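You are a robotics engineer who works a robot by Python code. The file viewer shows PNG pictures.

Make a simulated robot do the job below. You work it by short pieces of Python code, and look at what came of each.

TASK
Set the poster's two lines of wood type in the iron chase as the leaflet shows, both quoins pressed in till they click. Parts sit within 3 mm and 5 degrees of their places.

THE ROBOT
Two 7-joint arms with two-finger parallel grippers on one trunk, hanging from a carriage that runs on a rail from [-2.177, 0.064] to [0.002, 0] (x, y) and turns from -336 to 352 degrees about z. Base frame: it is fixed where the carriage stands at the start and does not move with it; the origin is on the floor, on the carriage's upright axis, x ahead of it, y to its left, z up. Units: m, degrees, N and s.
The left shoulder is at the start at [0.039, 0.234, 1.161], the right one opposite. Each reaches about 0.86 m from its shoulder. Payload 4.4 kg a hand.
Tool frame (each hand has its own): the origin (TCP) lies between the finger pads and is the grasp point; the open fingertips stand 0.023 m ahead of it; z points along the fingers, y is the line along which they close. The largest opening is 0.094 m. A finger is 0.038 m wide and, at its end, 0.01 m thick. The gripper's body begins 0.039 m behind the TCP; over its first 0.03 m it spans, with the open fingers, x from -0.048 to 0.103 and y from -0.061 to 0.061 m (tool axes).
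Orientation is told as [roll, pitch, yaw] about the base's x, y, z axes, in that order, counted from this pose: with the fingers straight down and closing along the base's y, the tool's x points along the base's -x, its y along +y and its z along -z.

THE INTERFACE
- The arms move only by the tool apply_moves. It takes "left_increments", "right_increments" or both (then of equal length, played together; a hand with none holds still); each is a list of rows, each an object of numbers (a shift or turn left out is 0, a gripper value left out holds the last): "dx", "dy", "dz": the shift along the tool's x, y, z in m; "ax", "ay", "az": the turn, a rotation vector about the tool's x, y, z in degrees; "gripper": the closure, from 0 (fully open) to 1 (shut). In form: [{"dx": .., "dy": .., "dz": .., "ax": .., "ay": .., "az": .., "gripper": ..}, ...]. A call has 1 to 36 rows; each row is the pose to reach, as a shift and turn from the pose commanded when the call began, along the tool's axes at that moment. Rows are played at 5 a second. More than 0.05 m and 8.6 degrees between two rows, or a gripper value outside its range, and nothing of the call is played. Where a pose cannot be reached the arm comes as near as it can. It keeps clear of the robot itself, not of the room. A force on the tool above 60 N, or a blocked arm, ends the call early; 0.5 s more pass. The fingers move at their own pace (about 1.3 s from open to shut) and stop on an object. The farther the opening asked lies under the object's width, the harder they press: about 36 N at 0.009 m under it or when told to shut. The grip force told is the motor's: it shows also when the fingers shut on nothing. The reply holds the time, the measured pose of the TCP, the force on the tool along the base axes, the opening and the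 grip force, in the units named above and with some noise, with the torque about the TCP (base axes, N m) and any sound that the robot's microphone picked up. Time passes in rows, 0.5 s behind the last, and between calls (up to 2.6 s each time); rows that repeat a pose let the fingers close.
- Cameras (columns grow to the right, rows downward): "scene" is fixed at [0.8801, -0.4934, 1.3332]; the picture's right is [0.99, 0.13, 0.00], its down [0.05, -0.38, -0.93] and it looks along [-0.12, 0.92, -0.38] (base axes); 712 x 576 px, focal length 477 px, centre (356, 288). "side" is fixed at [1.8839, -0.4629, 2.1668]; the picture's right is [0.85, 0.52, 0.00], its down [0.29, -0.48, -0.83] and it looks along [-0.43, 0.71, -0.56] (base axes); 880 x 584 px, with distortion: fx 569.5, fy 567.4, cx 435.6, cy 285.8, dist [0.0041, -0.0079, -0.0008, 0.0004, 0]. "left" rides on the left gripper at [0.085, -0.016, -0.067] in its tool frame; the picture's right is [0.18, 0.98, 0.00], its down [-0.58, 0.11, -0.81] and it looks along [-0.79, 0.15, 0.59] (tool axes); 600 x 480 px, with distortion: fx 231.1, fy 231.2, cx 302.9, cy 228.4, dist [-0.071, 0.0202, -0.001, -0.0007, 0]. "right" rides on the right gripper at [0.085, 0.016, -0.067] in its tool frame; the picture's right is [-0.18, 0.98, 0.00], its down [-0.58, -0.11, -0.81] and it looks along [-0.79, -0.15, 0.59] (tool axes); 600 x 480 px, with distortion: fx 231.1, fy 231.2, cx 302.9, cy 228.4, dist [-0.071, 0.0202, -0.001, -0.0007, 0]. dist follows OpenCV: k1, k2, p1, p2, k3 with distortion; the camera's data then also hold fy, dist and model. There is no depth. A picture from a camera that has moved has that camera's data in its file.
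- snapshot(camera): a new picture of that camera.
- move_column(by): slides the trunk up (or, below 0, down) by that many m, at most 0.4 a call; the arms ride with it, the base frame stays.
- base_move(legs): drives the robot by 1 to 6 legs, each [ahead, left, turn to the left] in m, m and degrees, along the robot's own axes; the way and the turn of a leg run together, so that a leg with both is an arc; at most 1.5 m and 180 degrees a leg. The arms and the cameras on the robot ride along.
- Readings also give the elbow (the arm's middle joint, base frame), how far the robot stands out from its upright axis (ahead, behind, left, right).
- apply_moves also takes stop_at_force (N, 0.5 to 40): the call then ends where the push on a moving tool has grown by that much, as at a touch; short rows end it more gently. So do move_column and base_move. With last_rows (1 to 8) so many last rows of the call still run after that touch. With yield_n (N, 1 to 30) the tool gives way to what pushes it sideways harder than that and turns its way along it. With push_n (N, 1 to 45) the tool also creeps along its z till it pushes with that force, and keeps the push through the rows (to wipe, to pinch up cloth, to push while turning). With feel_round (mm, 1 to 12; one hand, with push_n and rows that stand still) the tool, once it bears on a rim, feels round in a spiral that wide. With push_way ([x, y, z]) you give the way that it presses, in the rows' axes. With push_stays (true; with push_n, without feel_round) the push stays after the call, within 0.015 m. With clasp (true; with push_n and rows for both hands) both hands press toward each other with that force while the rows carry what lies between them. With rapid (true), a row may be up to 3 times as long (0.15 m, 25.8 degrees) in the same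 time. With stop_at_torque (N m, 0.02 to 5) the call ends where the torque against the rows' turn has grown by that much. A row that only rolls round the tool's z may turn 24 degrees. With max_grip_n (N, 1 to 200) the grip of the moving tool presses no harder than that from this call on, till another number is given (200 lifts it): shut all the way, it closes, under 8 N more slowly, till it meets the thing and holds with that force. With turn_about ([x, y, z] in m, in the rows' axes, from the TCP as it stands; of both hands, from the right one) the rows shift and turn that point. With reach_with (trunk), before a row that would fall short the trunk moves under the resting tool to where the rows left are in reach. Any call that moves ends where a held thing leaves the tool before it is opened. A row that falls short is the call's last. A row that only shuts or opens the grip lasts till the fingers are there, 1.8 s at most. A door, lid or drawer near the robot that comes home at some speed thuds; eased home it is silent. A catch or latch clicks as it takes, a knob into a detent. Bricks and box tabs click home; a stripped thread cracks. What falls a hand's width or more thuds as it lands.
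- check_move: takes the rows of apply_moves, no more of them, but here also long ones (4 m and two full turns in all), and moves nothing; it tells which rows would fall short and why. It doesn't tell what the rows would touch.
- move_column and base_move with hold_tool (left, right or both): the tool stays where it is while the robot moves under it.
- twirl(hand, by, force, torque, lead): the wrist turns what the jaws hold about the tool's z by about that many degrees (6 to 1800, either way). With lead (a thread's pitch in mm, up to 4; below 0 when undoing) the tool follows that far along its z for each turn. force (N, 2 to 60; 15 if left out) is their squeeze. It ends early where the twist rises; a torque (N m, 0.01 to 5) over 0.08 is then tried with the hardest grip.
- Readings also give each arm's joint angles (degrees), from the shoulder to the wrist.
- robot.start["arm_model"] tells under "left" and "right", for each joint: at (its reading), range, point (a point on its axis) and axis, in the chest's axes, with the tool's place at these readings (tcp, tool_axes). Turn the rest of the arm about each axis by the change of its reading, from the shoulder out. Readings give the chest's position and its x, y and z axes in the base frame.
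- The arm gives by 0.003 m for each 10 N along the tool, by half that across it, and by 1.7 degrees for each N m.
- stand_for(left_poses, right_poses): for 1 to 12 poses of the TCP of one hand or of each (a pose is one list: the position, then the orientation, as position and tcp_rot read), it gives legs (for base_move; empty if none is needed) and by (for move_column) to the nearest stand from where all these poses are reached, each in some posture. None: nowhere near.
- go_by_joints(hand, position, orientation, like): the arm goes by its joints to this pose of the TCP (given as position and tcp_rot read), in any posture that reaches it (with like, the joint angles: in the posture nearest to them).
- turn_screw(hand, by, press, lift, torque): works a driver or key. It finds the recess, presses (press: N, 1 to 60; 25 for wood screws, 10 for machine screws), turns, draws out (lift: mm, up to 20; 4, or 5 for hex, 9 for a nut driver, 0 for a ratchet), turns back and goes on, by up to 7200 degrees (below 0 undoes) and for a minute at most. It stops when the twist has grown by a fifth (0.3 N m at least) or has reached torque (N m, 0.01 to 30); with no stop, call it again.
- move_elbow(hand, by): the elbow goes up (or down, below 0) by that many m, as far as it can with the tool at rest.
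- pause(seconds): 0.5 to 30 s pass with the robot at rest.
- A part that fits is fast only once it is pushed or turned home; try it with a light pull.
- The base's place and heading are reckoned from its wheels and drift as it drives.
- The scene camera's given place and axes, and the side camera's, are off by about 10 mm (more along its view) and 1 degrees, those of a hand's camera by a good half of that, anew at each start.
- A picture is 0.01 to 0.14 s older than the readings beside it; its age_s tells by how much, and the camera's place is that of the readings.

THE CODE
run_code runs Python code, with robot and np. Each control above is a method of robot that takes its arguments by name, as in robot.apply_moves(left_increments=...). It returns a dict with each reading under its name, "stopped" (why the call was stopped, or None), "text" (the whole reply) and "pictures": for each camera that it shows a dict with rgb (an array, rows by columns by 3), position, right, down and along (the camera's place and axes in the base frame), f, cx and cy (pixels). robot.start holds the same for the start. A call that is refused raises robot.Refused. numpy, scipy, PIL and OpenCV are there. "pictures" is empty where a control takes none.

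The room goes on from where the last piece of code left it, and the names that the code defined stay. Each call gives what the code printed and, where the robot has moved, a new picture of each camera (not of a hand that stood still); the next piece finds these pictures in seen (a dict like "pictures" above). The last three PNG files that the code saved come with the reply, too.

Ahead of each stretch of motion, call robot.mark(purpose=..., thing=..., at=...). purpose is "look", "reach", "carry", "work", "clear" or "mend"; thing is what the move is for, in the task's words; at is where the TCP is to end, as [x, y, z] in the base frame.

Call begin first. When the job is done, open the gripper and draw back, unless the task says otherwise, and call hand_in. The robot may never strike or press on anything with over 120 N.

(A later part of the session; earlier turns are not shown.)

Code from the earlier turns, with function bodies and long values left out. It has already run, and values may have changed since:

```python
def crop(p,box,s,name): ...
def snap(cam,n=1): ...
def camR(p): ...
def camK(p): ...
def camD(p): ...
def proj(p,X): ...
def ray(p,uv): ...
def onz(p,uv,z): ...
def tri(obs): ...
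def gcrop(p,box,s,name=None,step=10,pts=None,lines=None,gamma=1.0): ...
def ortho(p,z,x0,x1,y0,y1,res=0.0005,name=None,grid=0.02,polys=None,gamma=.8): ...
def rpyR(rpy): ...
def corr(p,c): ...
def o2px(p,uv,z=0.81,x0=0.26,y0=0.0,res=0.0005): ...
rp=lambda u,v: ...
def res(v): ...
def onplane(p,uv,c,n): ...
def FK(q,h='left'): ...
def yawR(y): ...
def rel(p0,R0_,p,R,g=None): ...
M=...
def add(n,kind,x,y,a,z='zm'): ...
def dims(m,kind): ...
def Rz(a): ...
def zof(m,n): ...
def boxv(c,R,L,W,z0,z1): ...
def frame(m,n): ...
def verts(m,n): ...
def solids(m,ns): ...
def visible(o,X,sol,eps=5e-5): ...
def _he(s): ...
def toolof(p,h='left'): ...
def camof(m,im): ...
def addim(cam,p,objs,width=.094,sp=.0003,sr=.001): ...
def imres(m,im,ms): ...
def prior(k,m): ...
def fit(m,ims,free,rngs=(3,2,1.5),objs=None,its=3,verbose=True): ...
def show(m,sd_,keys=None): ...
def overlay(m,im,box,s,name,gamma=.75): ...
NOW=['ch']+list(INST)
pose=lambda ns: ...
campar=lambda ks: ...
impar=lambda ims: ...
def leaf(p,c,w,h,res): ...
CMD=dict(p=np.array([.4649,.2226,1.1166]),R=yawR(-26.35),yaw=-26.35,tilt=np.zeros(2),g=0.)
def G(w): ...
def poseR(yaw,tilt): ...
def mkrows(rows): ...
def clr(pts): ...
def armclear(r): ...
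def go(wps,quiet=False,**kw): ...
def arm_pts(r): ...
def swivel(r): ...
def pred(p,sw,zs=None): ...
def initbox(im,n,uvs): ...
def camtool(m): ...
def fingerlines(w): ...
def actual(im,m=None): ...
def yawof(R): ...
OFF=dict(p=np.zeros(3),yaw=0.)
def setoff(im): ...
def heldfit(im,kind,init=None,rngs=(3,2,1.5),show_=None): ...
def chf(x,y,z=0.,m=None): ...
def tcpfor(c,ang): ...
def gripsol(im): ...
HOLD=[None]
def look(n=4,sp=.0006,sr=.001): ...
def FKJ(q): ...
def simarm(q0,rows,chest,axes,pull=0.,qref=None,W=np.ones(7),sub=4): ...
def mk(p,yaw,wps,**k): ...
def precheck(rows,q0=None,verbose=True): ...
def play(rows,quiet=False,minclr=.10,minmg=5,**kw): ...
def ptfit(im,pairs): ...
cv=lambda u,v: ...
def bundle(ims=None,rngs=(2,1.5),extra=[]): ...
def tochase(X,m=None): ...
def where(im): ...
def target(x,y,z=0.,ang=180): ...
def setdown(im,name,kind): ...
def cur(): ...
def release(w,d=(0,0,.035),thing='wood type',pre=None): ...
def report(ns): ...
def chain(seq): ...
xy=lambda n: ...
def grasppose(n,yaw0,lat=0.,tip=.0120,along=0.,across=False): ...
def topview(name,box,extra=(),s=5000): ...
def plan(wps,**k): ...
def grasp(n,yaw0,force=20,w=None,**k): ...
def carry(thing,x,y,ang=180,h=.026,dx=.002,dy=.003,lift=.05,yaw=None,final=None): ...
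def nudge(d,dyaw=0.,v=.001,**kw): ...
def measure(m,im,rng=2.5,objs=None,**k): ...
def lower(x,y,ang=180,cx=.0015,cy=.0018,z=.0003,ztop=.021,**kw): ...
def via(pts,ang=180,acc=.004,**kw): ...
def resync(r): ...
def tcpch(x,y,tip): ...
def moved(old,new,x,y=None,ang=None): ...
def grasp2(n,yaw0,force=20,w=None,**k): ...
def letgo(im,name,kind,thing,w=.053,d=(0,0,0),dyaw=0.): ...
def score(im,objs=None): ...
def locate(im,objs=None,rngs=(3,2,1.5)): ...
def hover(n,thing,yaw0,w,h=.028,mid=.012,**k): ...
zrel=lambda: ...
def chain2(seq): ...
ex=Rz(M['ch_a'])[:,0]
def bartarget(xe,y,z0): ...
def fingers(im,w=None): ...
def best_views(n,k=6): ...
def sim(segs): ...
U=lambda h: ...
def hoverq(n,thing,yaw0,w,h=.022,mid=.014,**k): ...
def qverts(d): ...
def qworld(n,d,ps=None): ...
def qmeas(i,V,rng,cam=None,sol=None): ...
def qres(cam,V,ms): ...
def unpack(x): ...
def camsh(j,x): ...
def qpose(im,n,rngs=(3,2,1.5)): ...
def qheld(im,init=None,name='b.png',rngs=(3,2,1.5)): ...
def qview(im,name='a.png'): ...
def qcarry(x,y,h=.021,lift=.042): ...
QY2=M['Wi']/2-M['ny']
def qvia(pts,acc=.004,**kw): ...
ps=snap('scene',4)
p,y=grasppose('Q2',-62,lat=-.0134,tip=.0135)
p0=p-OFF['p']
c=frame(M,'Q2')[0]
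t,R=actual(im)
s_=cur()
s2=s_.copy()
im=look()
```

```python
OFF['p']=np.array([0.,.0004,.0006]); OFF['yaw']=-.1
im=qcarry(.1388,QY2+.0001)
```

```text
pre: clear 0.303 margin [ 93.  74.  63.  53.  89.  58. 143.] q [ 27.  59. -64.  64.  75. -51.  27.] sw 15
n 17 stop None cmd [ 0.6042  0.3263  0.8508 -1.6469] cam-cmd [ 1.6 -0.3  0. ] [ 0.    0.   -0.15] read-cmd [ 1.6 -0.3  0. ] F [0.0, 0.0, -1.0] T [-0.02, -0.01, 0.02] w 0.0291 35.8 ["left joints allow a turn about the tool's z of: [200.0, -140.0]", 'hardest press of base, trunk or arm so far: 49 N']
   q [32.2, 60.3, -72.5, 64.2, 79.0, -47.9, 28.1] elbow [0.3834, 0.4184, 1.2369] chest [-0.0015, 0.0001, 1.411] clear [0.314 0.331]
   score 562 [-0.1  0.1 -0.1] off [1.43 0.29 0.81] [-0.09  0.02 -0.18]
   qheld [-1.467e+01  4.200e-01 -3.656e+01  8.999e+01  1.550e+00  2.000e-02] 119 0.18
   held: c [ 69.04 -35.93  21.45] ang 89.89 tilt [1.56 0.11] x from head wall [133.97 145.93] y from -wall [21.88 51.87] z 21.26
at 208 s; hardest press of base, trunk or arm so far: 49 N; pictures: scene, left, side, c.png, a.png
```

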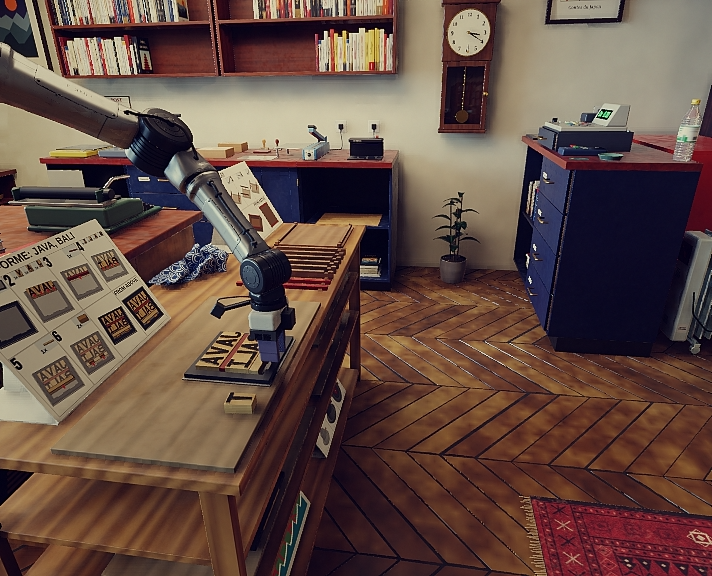

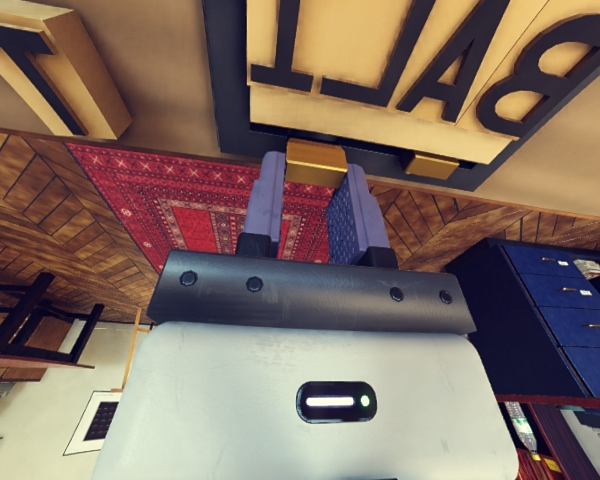

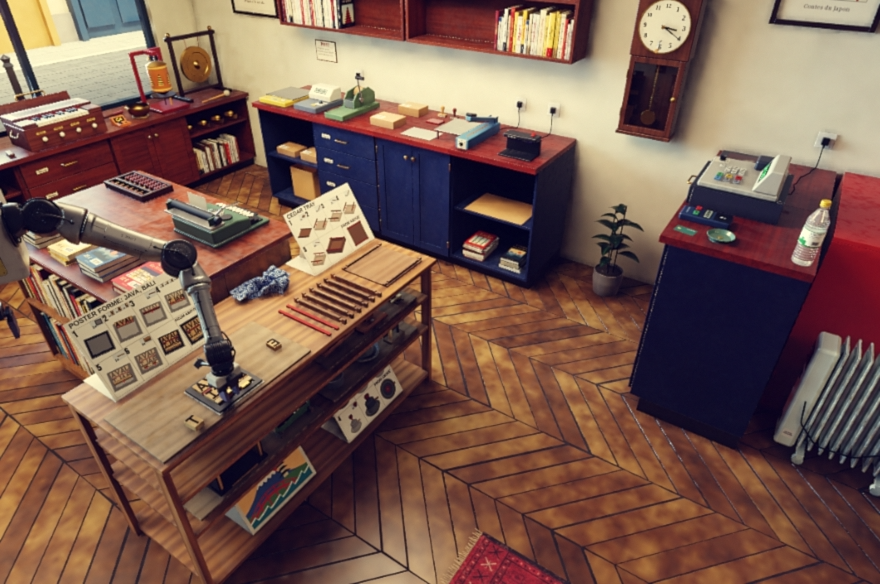

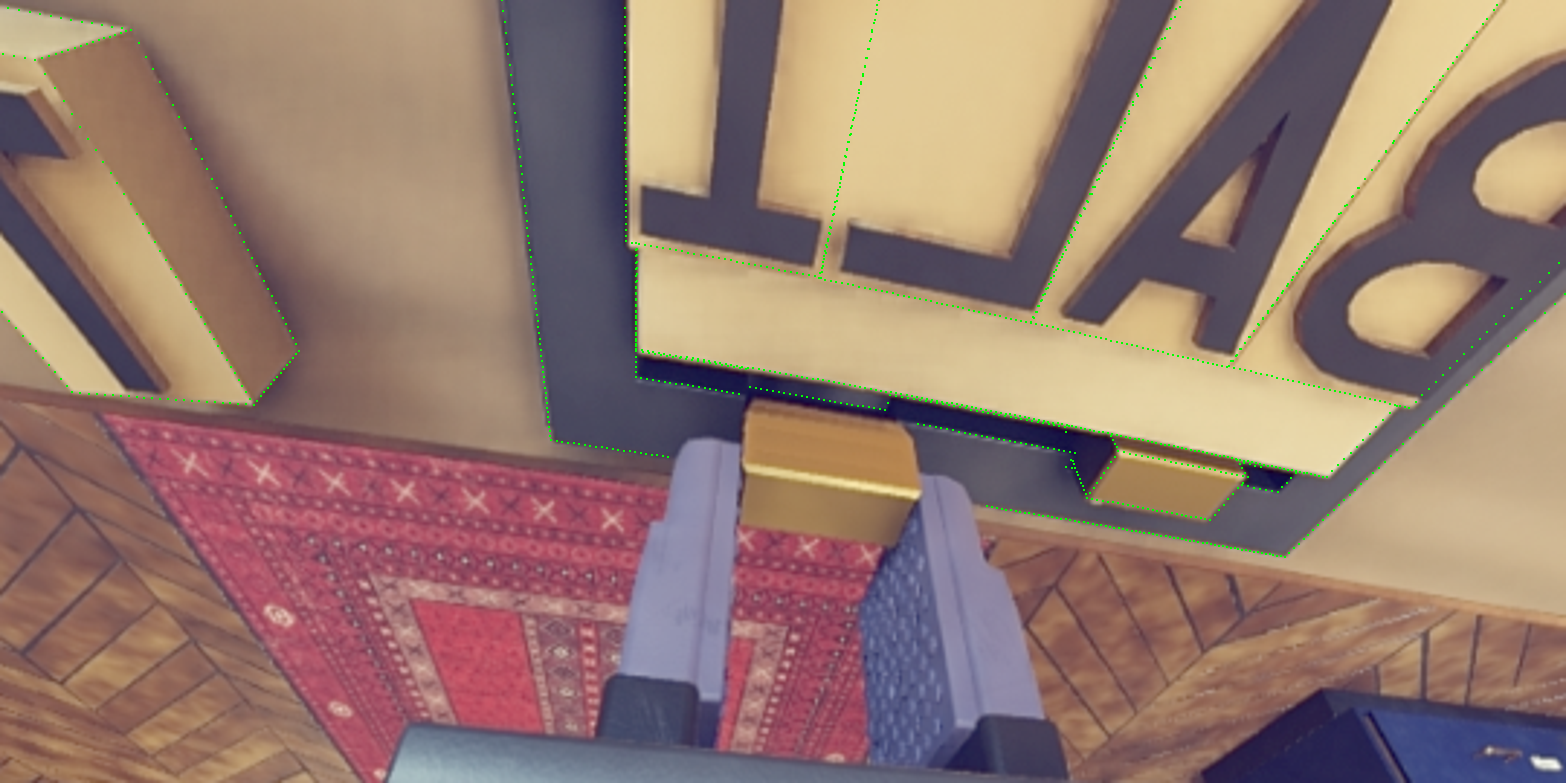

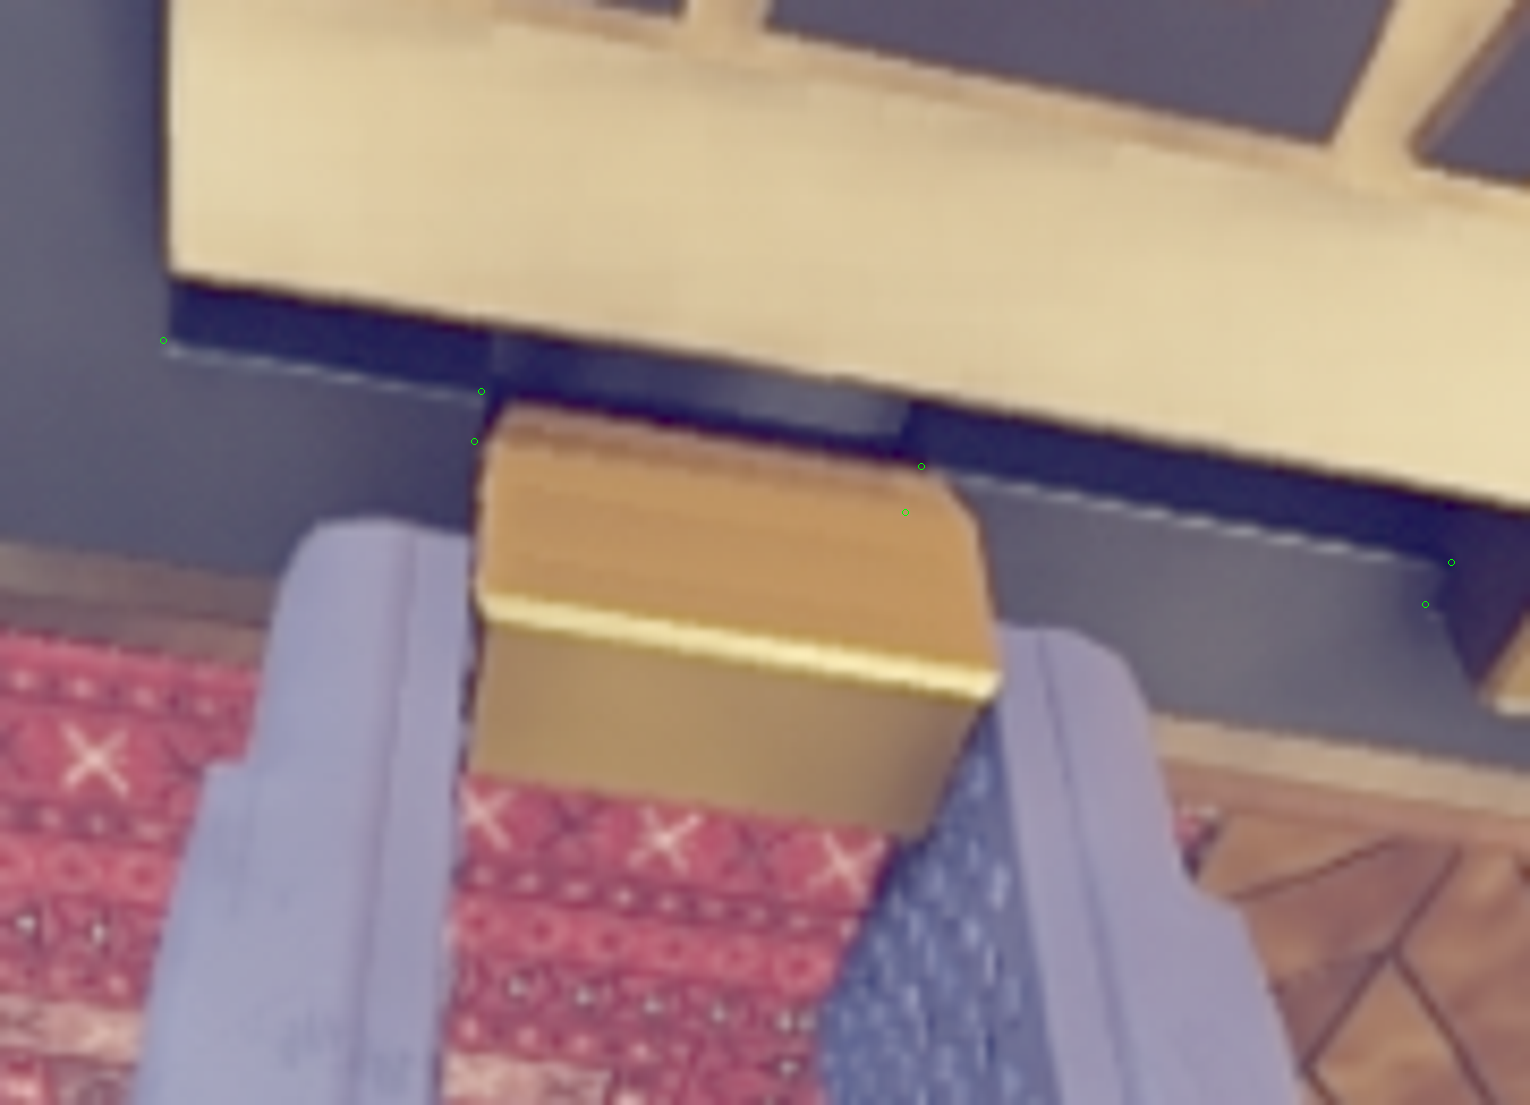

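```python
M.update(H_x=-.0145,Hz=-.0367,H_r=np.radians(.7))
im=qvia([(.1388,QY2-.0001,.012,.004),(.1388,QY2-.0001,-.0005,.002)],stop_at_force=5)
ps=snap('scene',4); gcrop(ps,(220,310,320,390),12,'s.png',step=1000,gamma=.7)
```

```text
n 10 stop stopped in row 10 (left hand): the force on the tool changed by as much as was asked; the commanded pose now lies on the row's line, as far along as the tool got cmd [ 0.6029  0.3262  0.8289 -1.54  ] cam-cmd [0.4 0.4 0.7] [-0.1   0.    0.24] read-cmd [0.4 0.4 0.7] F [0.7, -0.8, -2.8] T [-0.04, 0.05, 0.03] w 0.0291 36.3 ["left joints allow a turn about the tool's z of: [190.0, -150.0]", 'heard: snap', 'hardest press of base, trunk or arm so far: 49 N', "stopped in row 10 (left hand): the force on the tool changed by as much as was asked; the commanded pose now lies on the row's line, as far along as the tool got"]
   RESYNC [0.6018722  0.32630655 0.82879072]
   score 579 [ 0.5 -0.5 -0.8] off [2.42 0.89 1.64] [-0.07  0.14  0.27]
   held: c [ 67.76 -35.47   0.21] ang 90.44 tilt [0.83 0.1 ] x from head wall [132.6  144.73] y from -wall [22.3  52.37] z 0.1
at 211 s; hardest press of base, trunk or arm so far: 49 N; pictures: scene, left, side, a.png, s.png
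```

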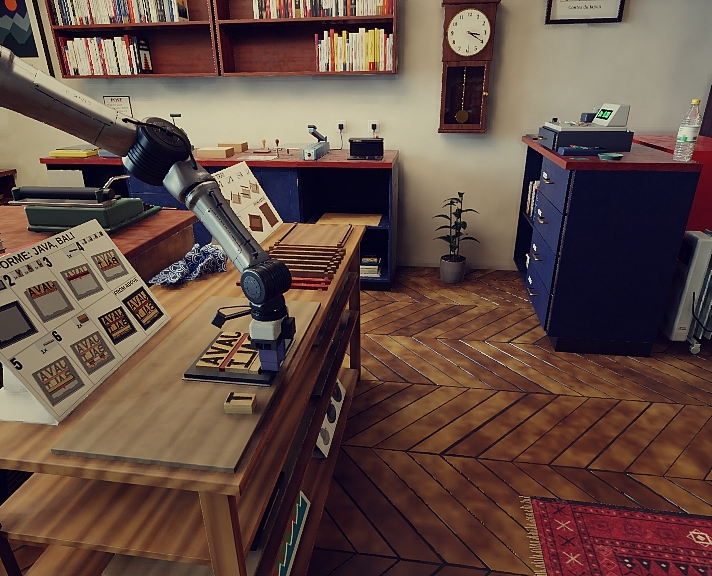

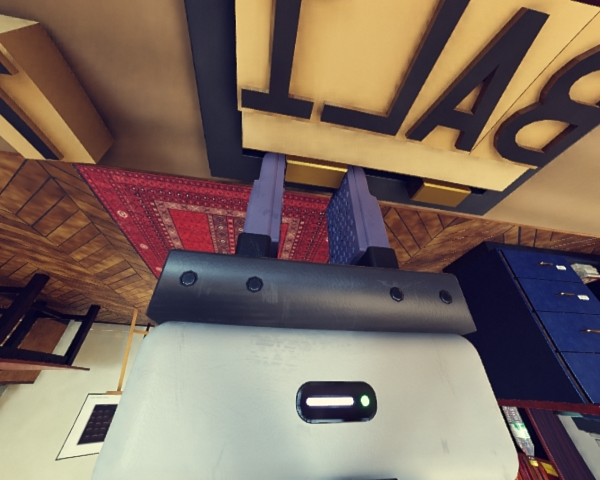

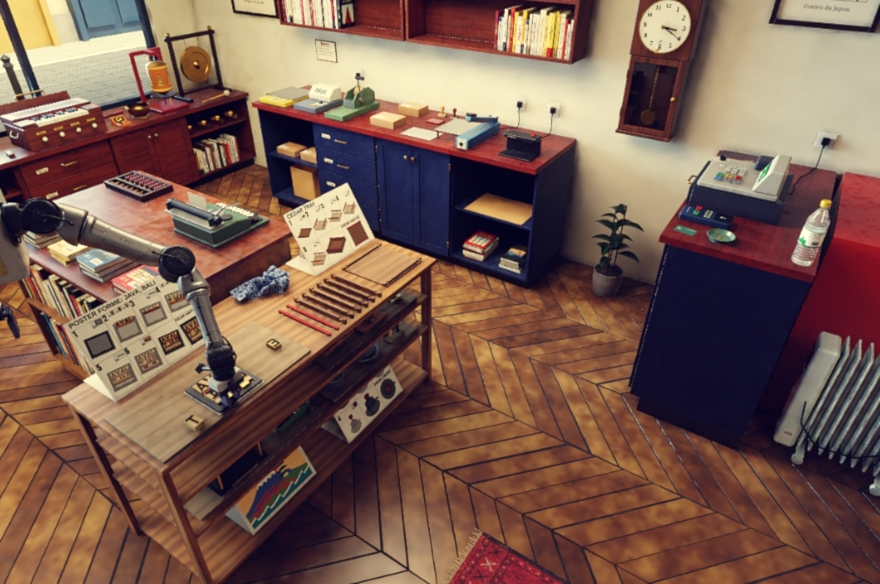

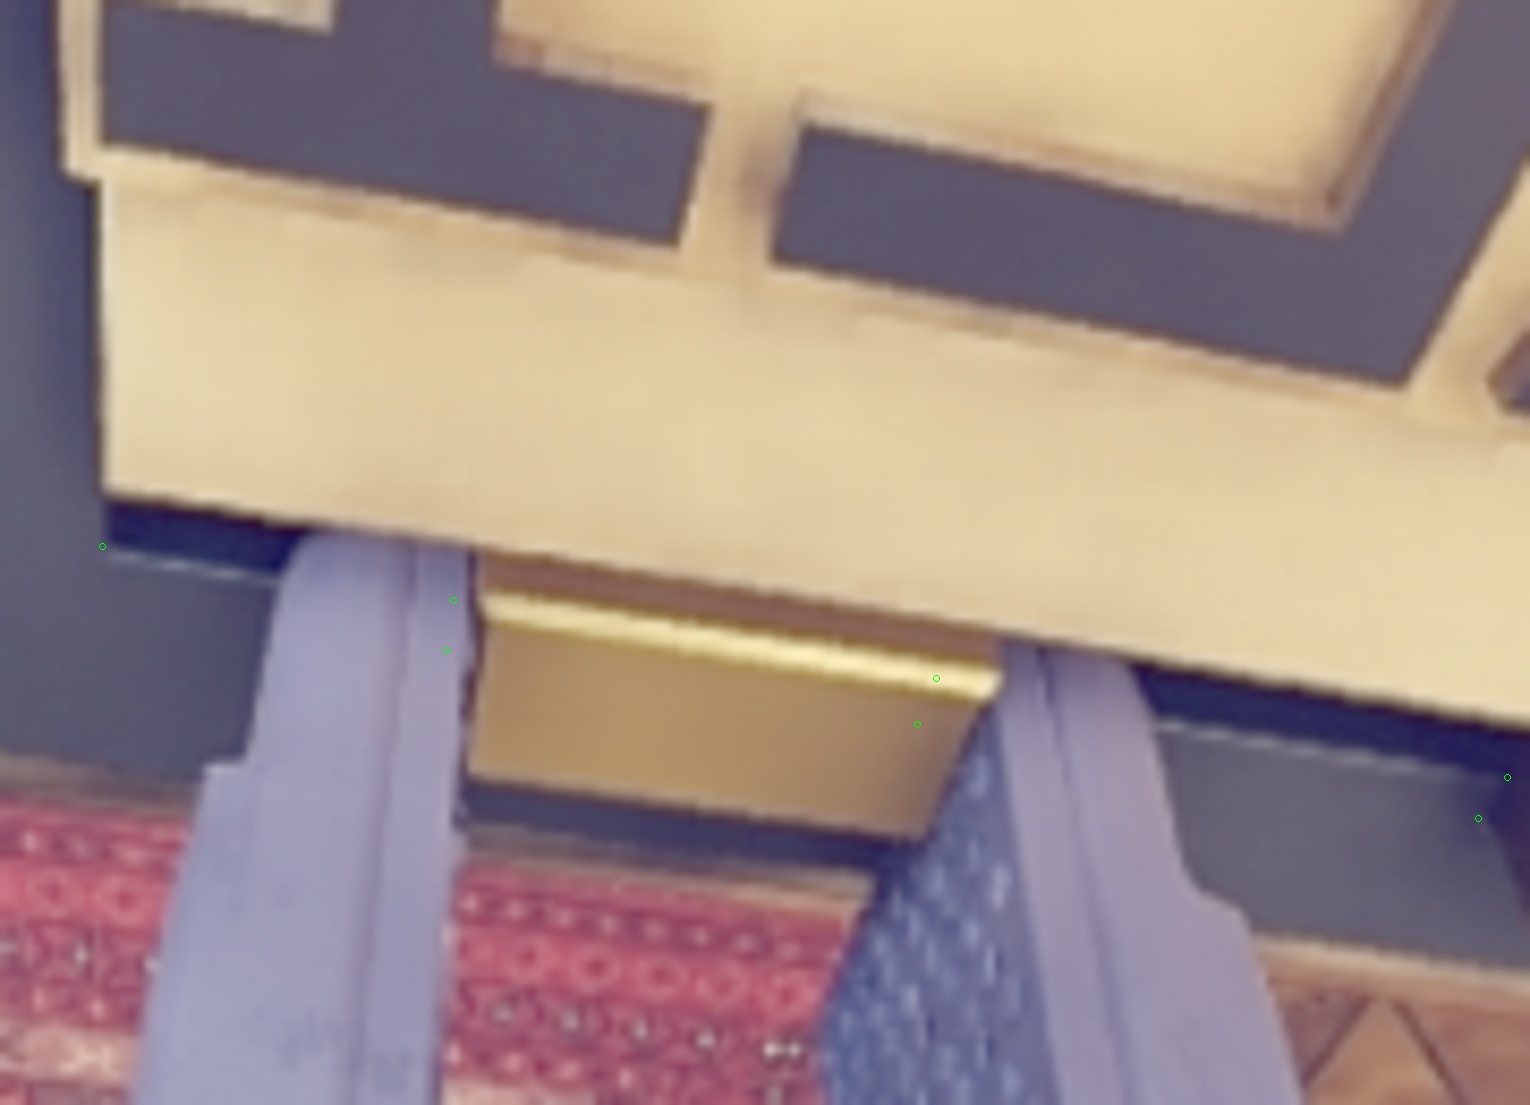

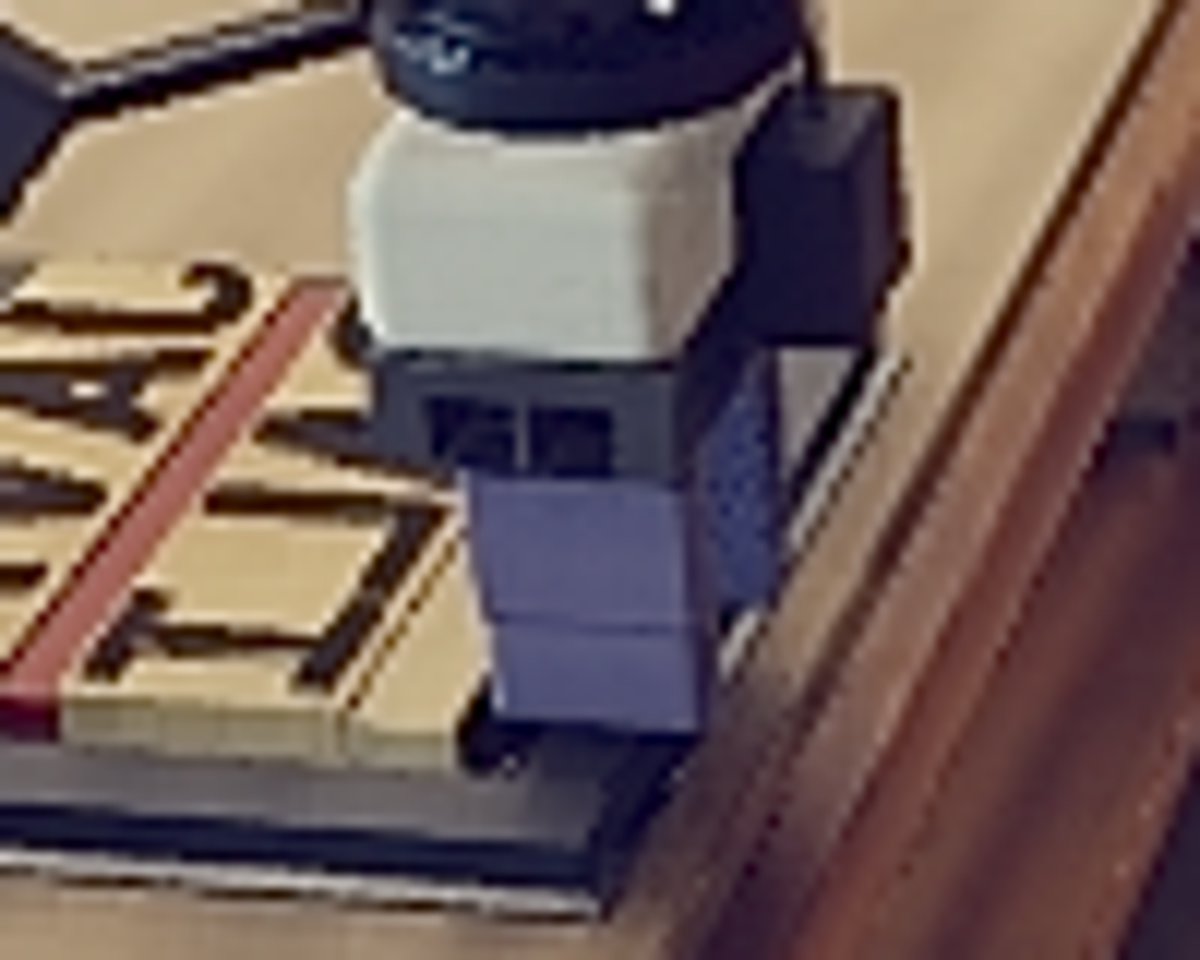

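```python
CMD['p']=np.array([.6029,.3262,.8297]); OFF['p']=np.array([.0014,.001,.0007])
robot.mark(purpose='work',thing='quoin',at=(CMD['p']+OFF['p']).round(4).tolist())
s0=cur(); rows=[]
for dz in (.0005,.001,.001,.001):
    s_=s0.copy(); s_[2]+=dz; rows.append(s_)
r=play(rows,True,stop_at_force=3)
if r['stopped']: CMD['p']=s0[:3].copy()
im=look(); locate(im); where(im); qview(im)
```

```text
n 4 stop stopped in row 3 (left hand): the force on the tool changed by as much as was asked; the commanded pose now lies on the row's line, as far along as the tool got cmd [ 0.6029  0.3262  0.8307 -1.54  ] cam-cmd [ 0.4  0.4 -1.1] [-0.1  -0.1   0.14] read-cmd [ 0.4  0.4 -1.1] F [0.1, 0.2, -0.6] T [-0.03, 0.05, 0.02] w 0.0291 36.1 ["left joints allow a turn about the tool's z of: [190.0, -150.0]", 'hardest press of base, trunk or arm so far: 49 N', "stopped in row 3 (left hand): the force on the tool changed by as much as was asked; the commanded pose now lies on the row's line, as far along as the tool got"]
   score 573 [ 0.6 -0.5 -0.8] off [1.37 0.98 0.75] [-0.05  0.08  0.26]
   held: c [ 67.77 -35.47   0.21] ang 90.44 tilt [0.78 0.08] x from head wall [132.62 144.75] y from -wall [22.3  52.37] z 0.11
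at 212 s; hardest press of base, trunk or arm so far: 49 N; pictures: scene, side, a.png
```

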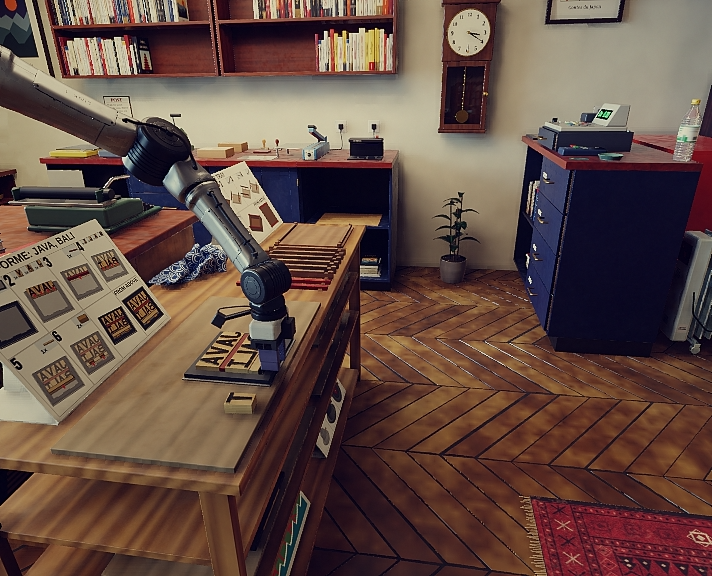

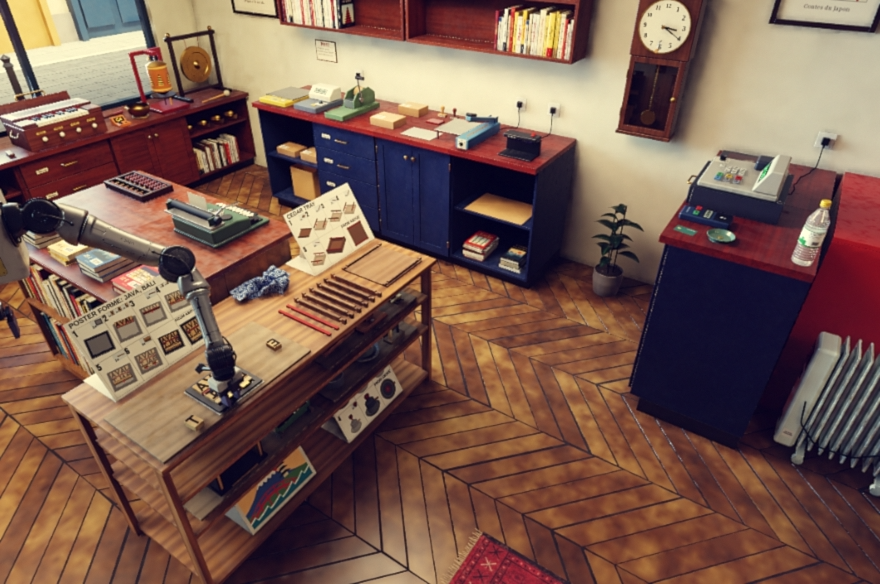

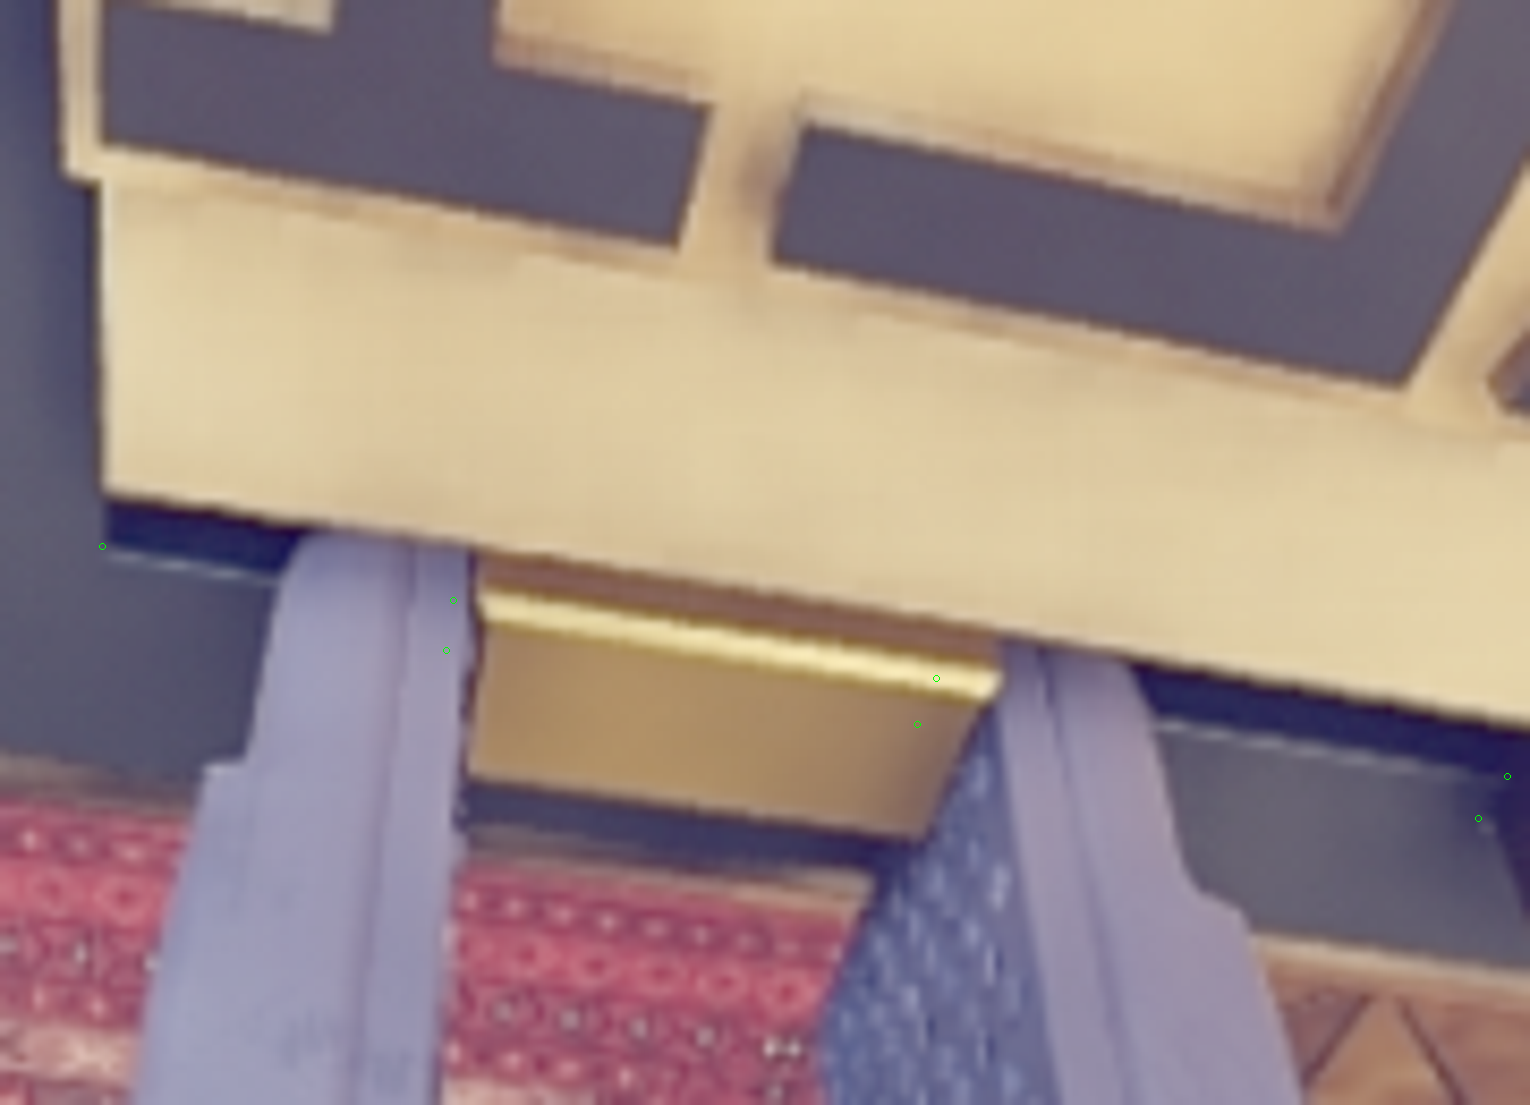

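```python
setdown(im,'q2','Q')
end=np.array([.475,.365,.965])
robot.mark(purpose='clear',thing='quoin',at=end.tolist())
s_=cur(); s_[6]=G(.044); sv=dict(CMD); CMD['g']=s_[6]
up=plan([dict(d=U(.05)+ex*.002,r=.025),dict(p=end,w=.094)],acc=.008); CMD.update(sv)
up[up[:,2]<s_[2]+.03,6]=s_[6]
print(up[:,[0,1,2,6]].round(3))
r=play(np.vstack([s_,up]))
im=look(6); locate(im)
overlay(M,im,(180,0,460,190),5.5,'a.png',gamma=.7)
gcrop(im['p'],(180,0,460,190),5.5,'c.png',step=1000,gamma=.8)
ps=snap('scene',6); gcrop(ps,(60,270,320,430),6,'s.png',step=1000,gamma=.8)
```

```text
[[0.603 0.326 0.833 0.532]
 [0.604 0.326 0.845 0.532]
 [0.604 0.326 0.863 0.   ]
 [0.597 0.328 0.881 0.   ]
 [0.583 0.333 0.894 0.   ]
 [0.564 0.338 0.906 0.   ]
 [0.541 0.345 0.922 0.   ]
 [0.521 0.351 0.935 0.   ]
 [0.504 0.356 0.946 0.   ]
 [0.492 0.36  0.954 0.   ]
 [0.482 0.363 0.96  0.   ]
 [0.477 0.364 0.964 0.   ]
 [0.475 0.365 0.965 0.   ]]
   pre: clear 0.305 margin [ 84.  59.  75.  38.  84.  65. 120.] q [ 18.  88. -68. 106.  69. -42.  52.] sw 38
n 14 stop None cmd [ 0.475  0.365  0.965 -1.54 ] cam-cmd [-0.6  1.6  1.8] [ 0.2  -0.11  0.04] read-cmd [-0.6  1.6  1.8] F [0.2, 0.1, -0.5] T [0.01, -0.01, 0.01] w 0.0939 0.2 ["left joints allow a turn about the tool's z of: [220.0, -120.0]", 'hardest press of base, trunk or arm so far: 49 N']
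   q [22.5, 88.5, -73.5, 106.3, 68.8, -42.4, 51.9] elbow [0.325, 0.5175, 1.3735] chest [-0.0014, 0.0002, 1.411] clear [0.364 0.352]
   score 590 [ 0.9 -0.1  0. ] off [0.89 1.89 1.44] [ 0.18 -0.12  0.16]
at 216 s; hardest press of base, trunk or arm so far: 49 N; pictures: scene, left, side, a.png, c.png, s.png
```

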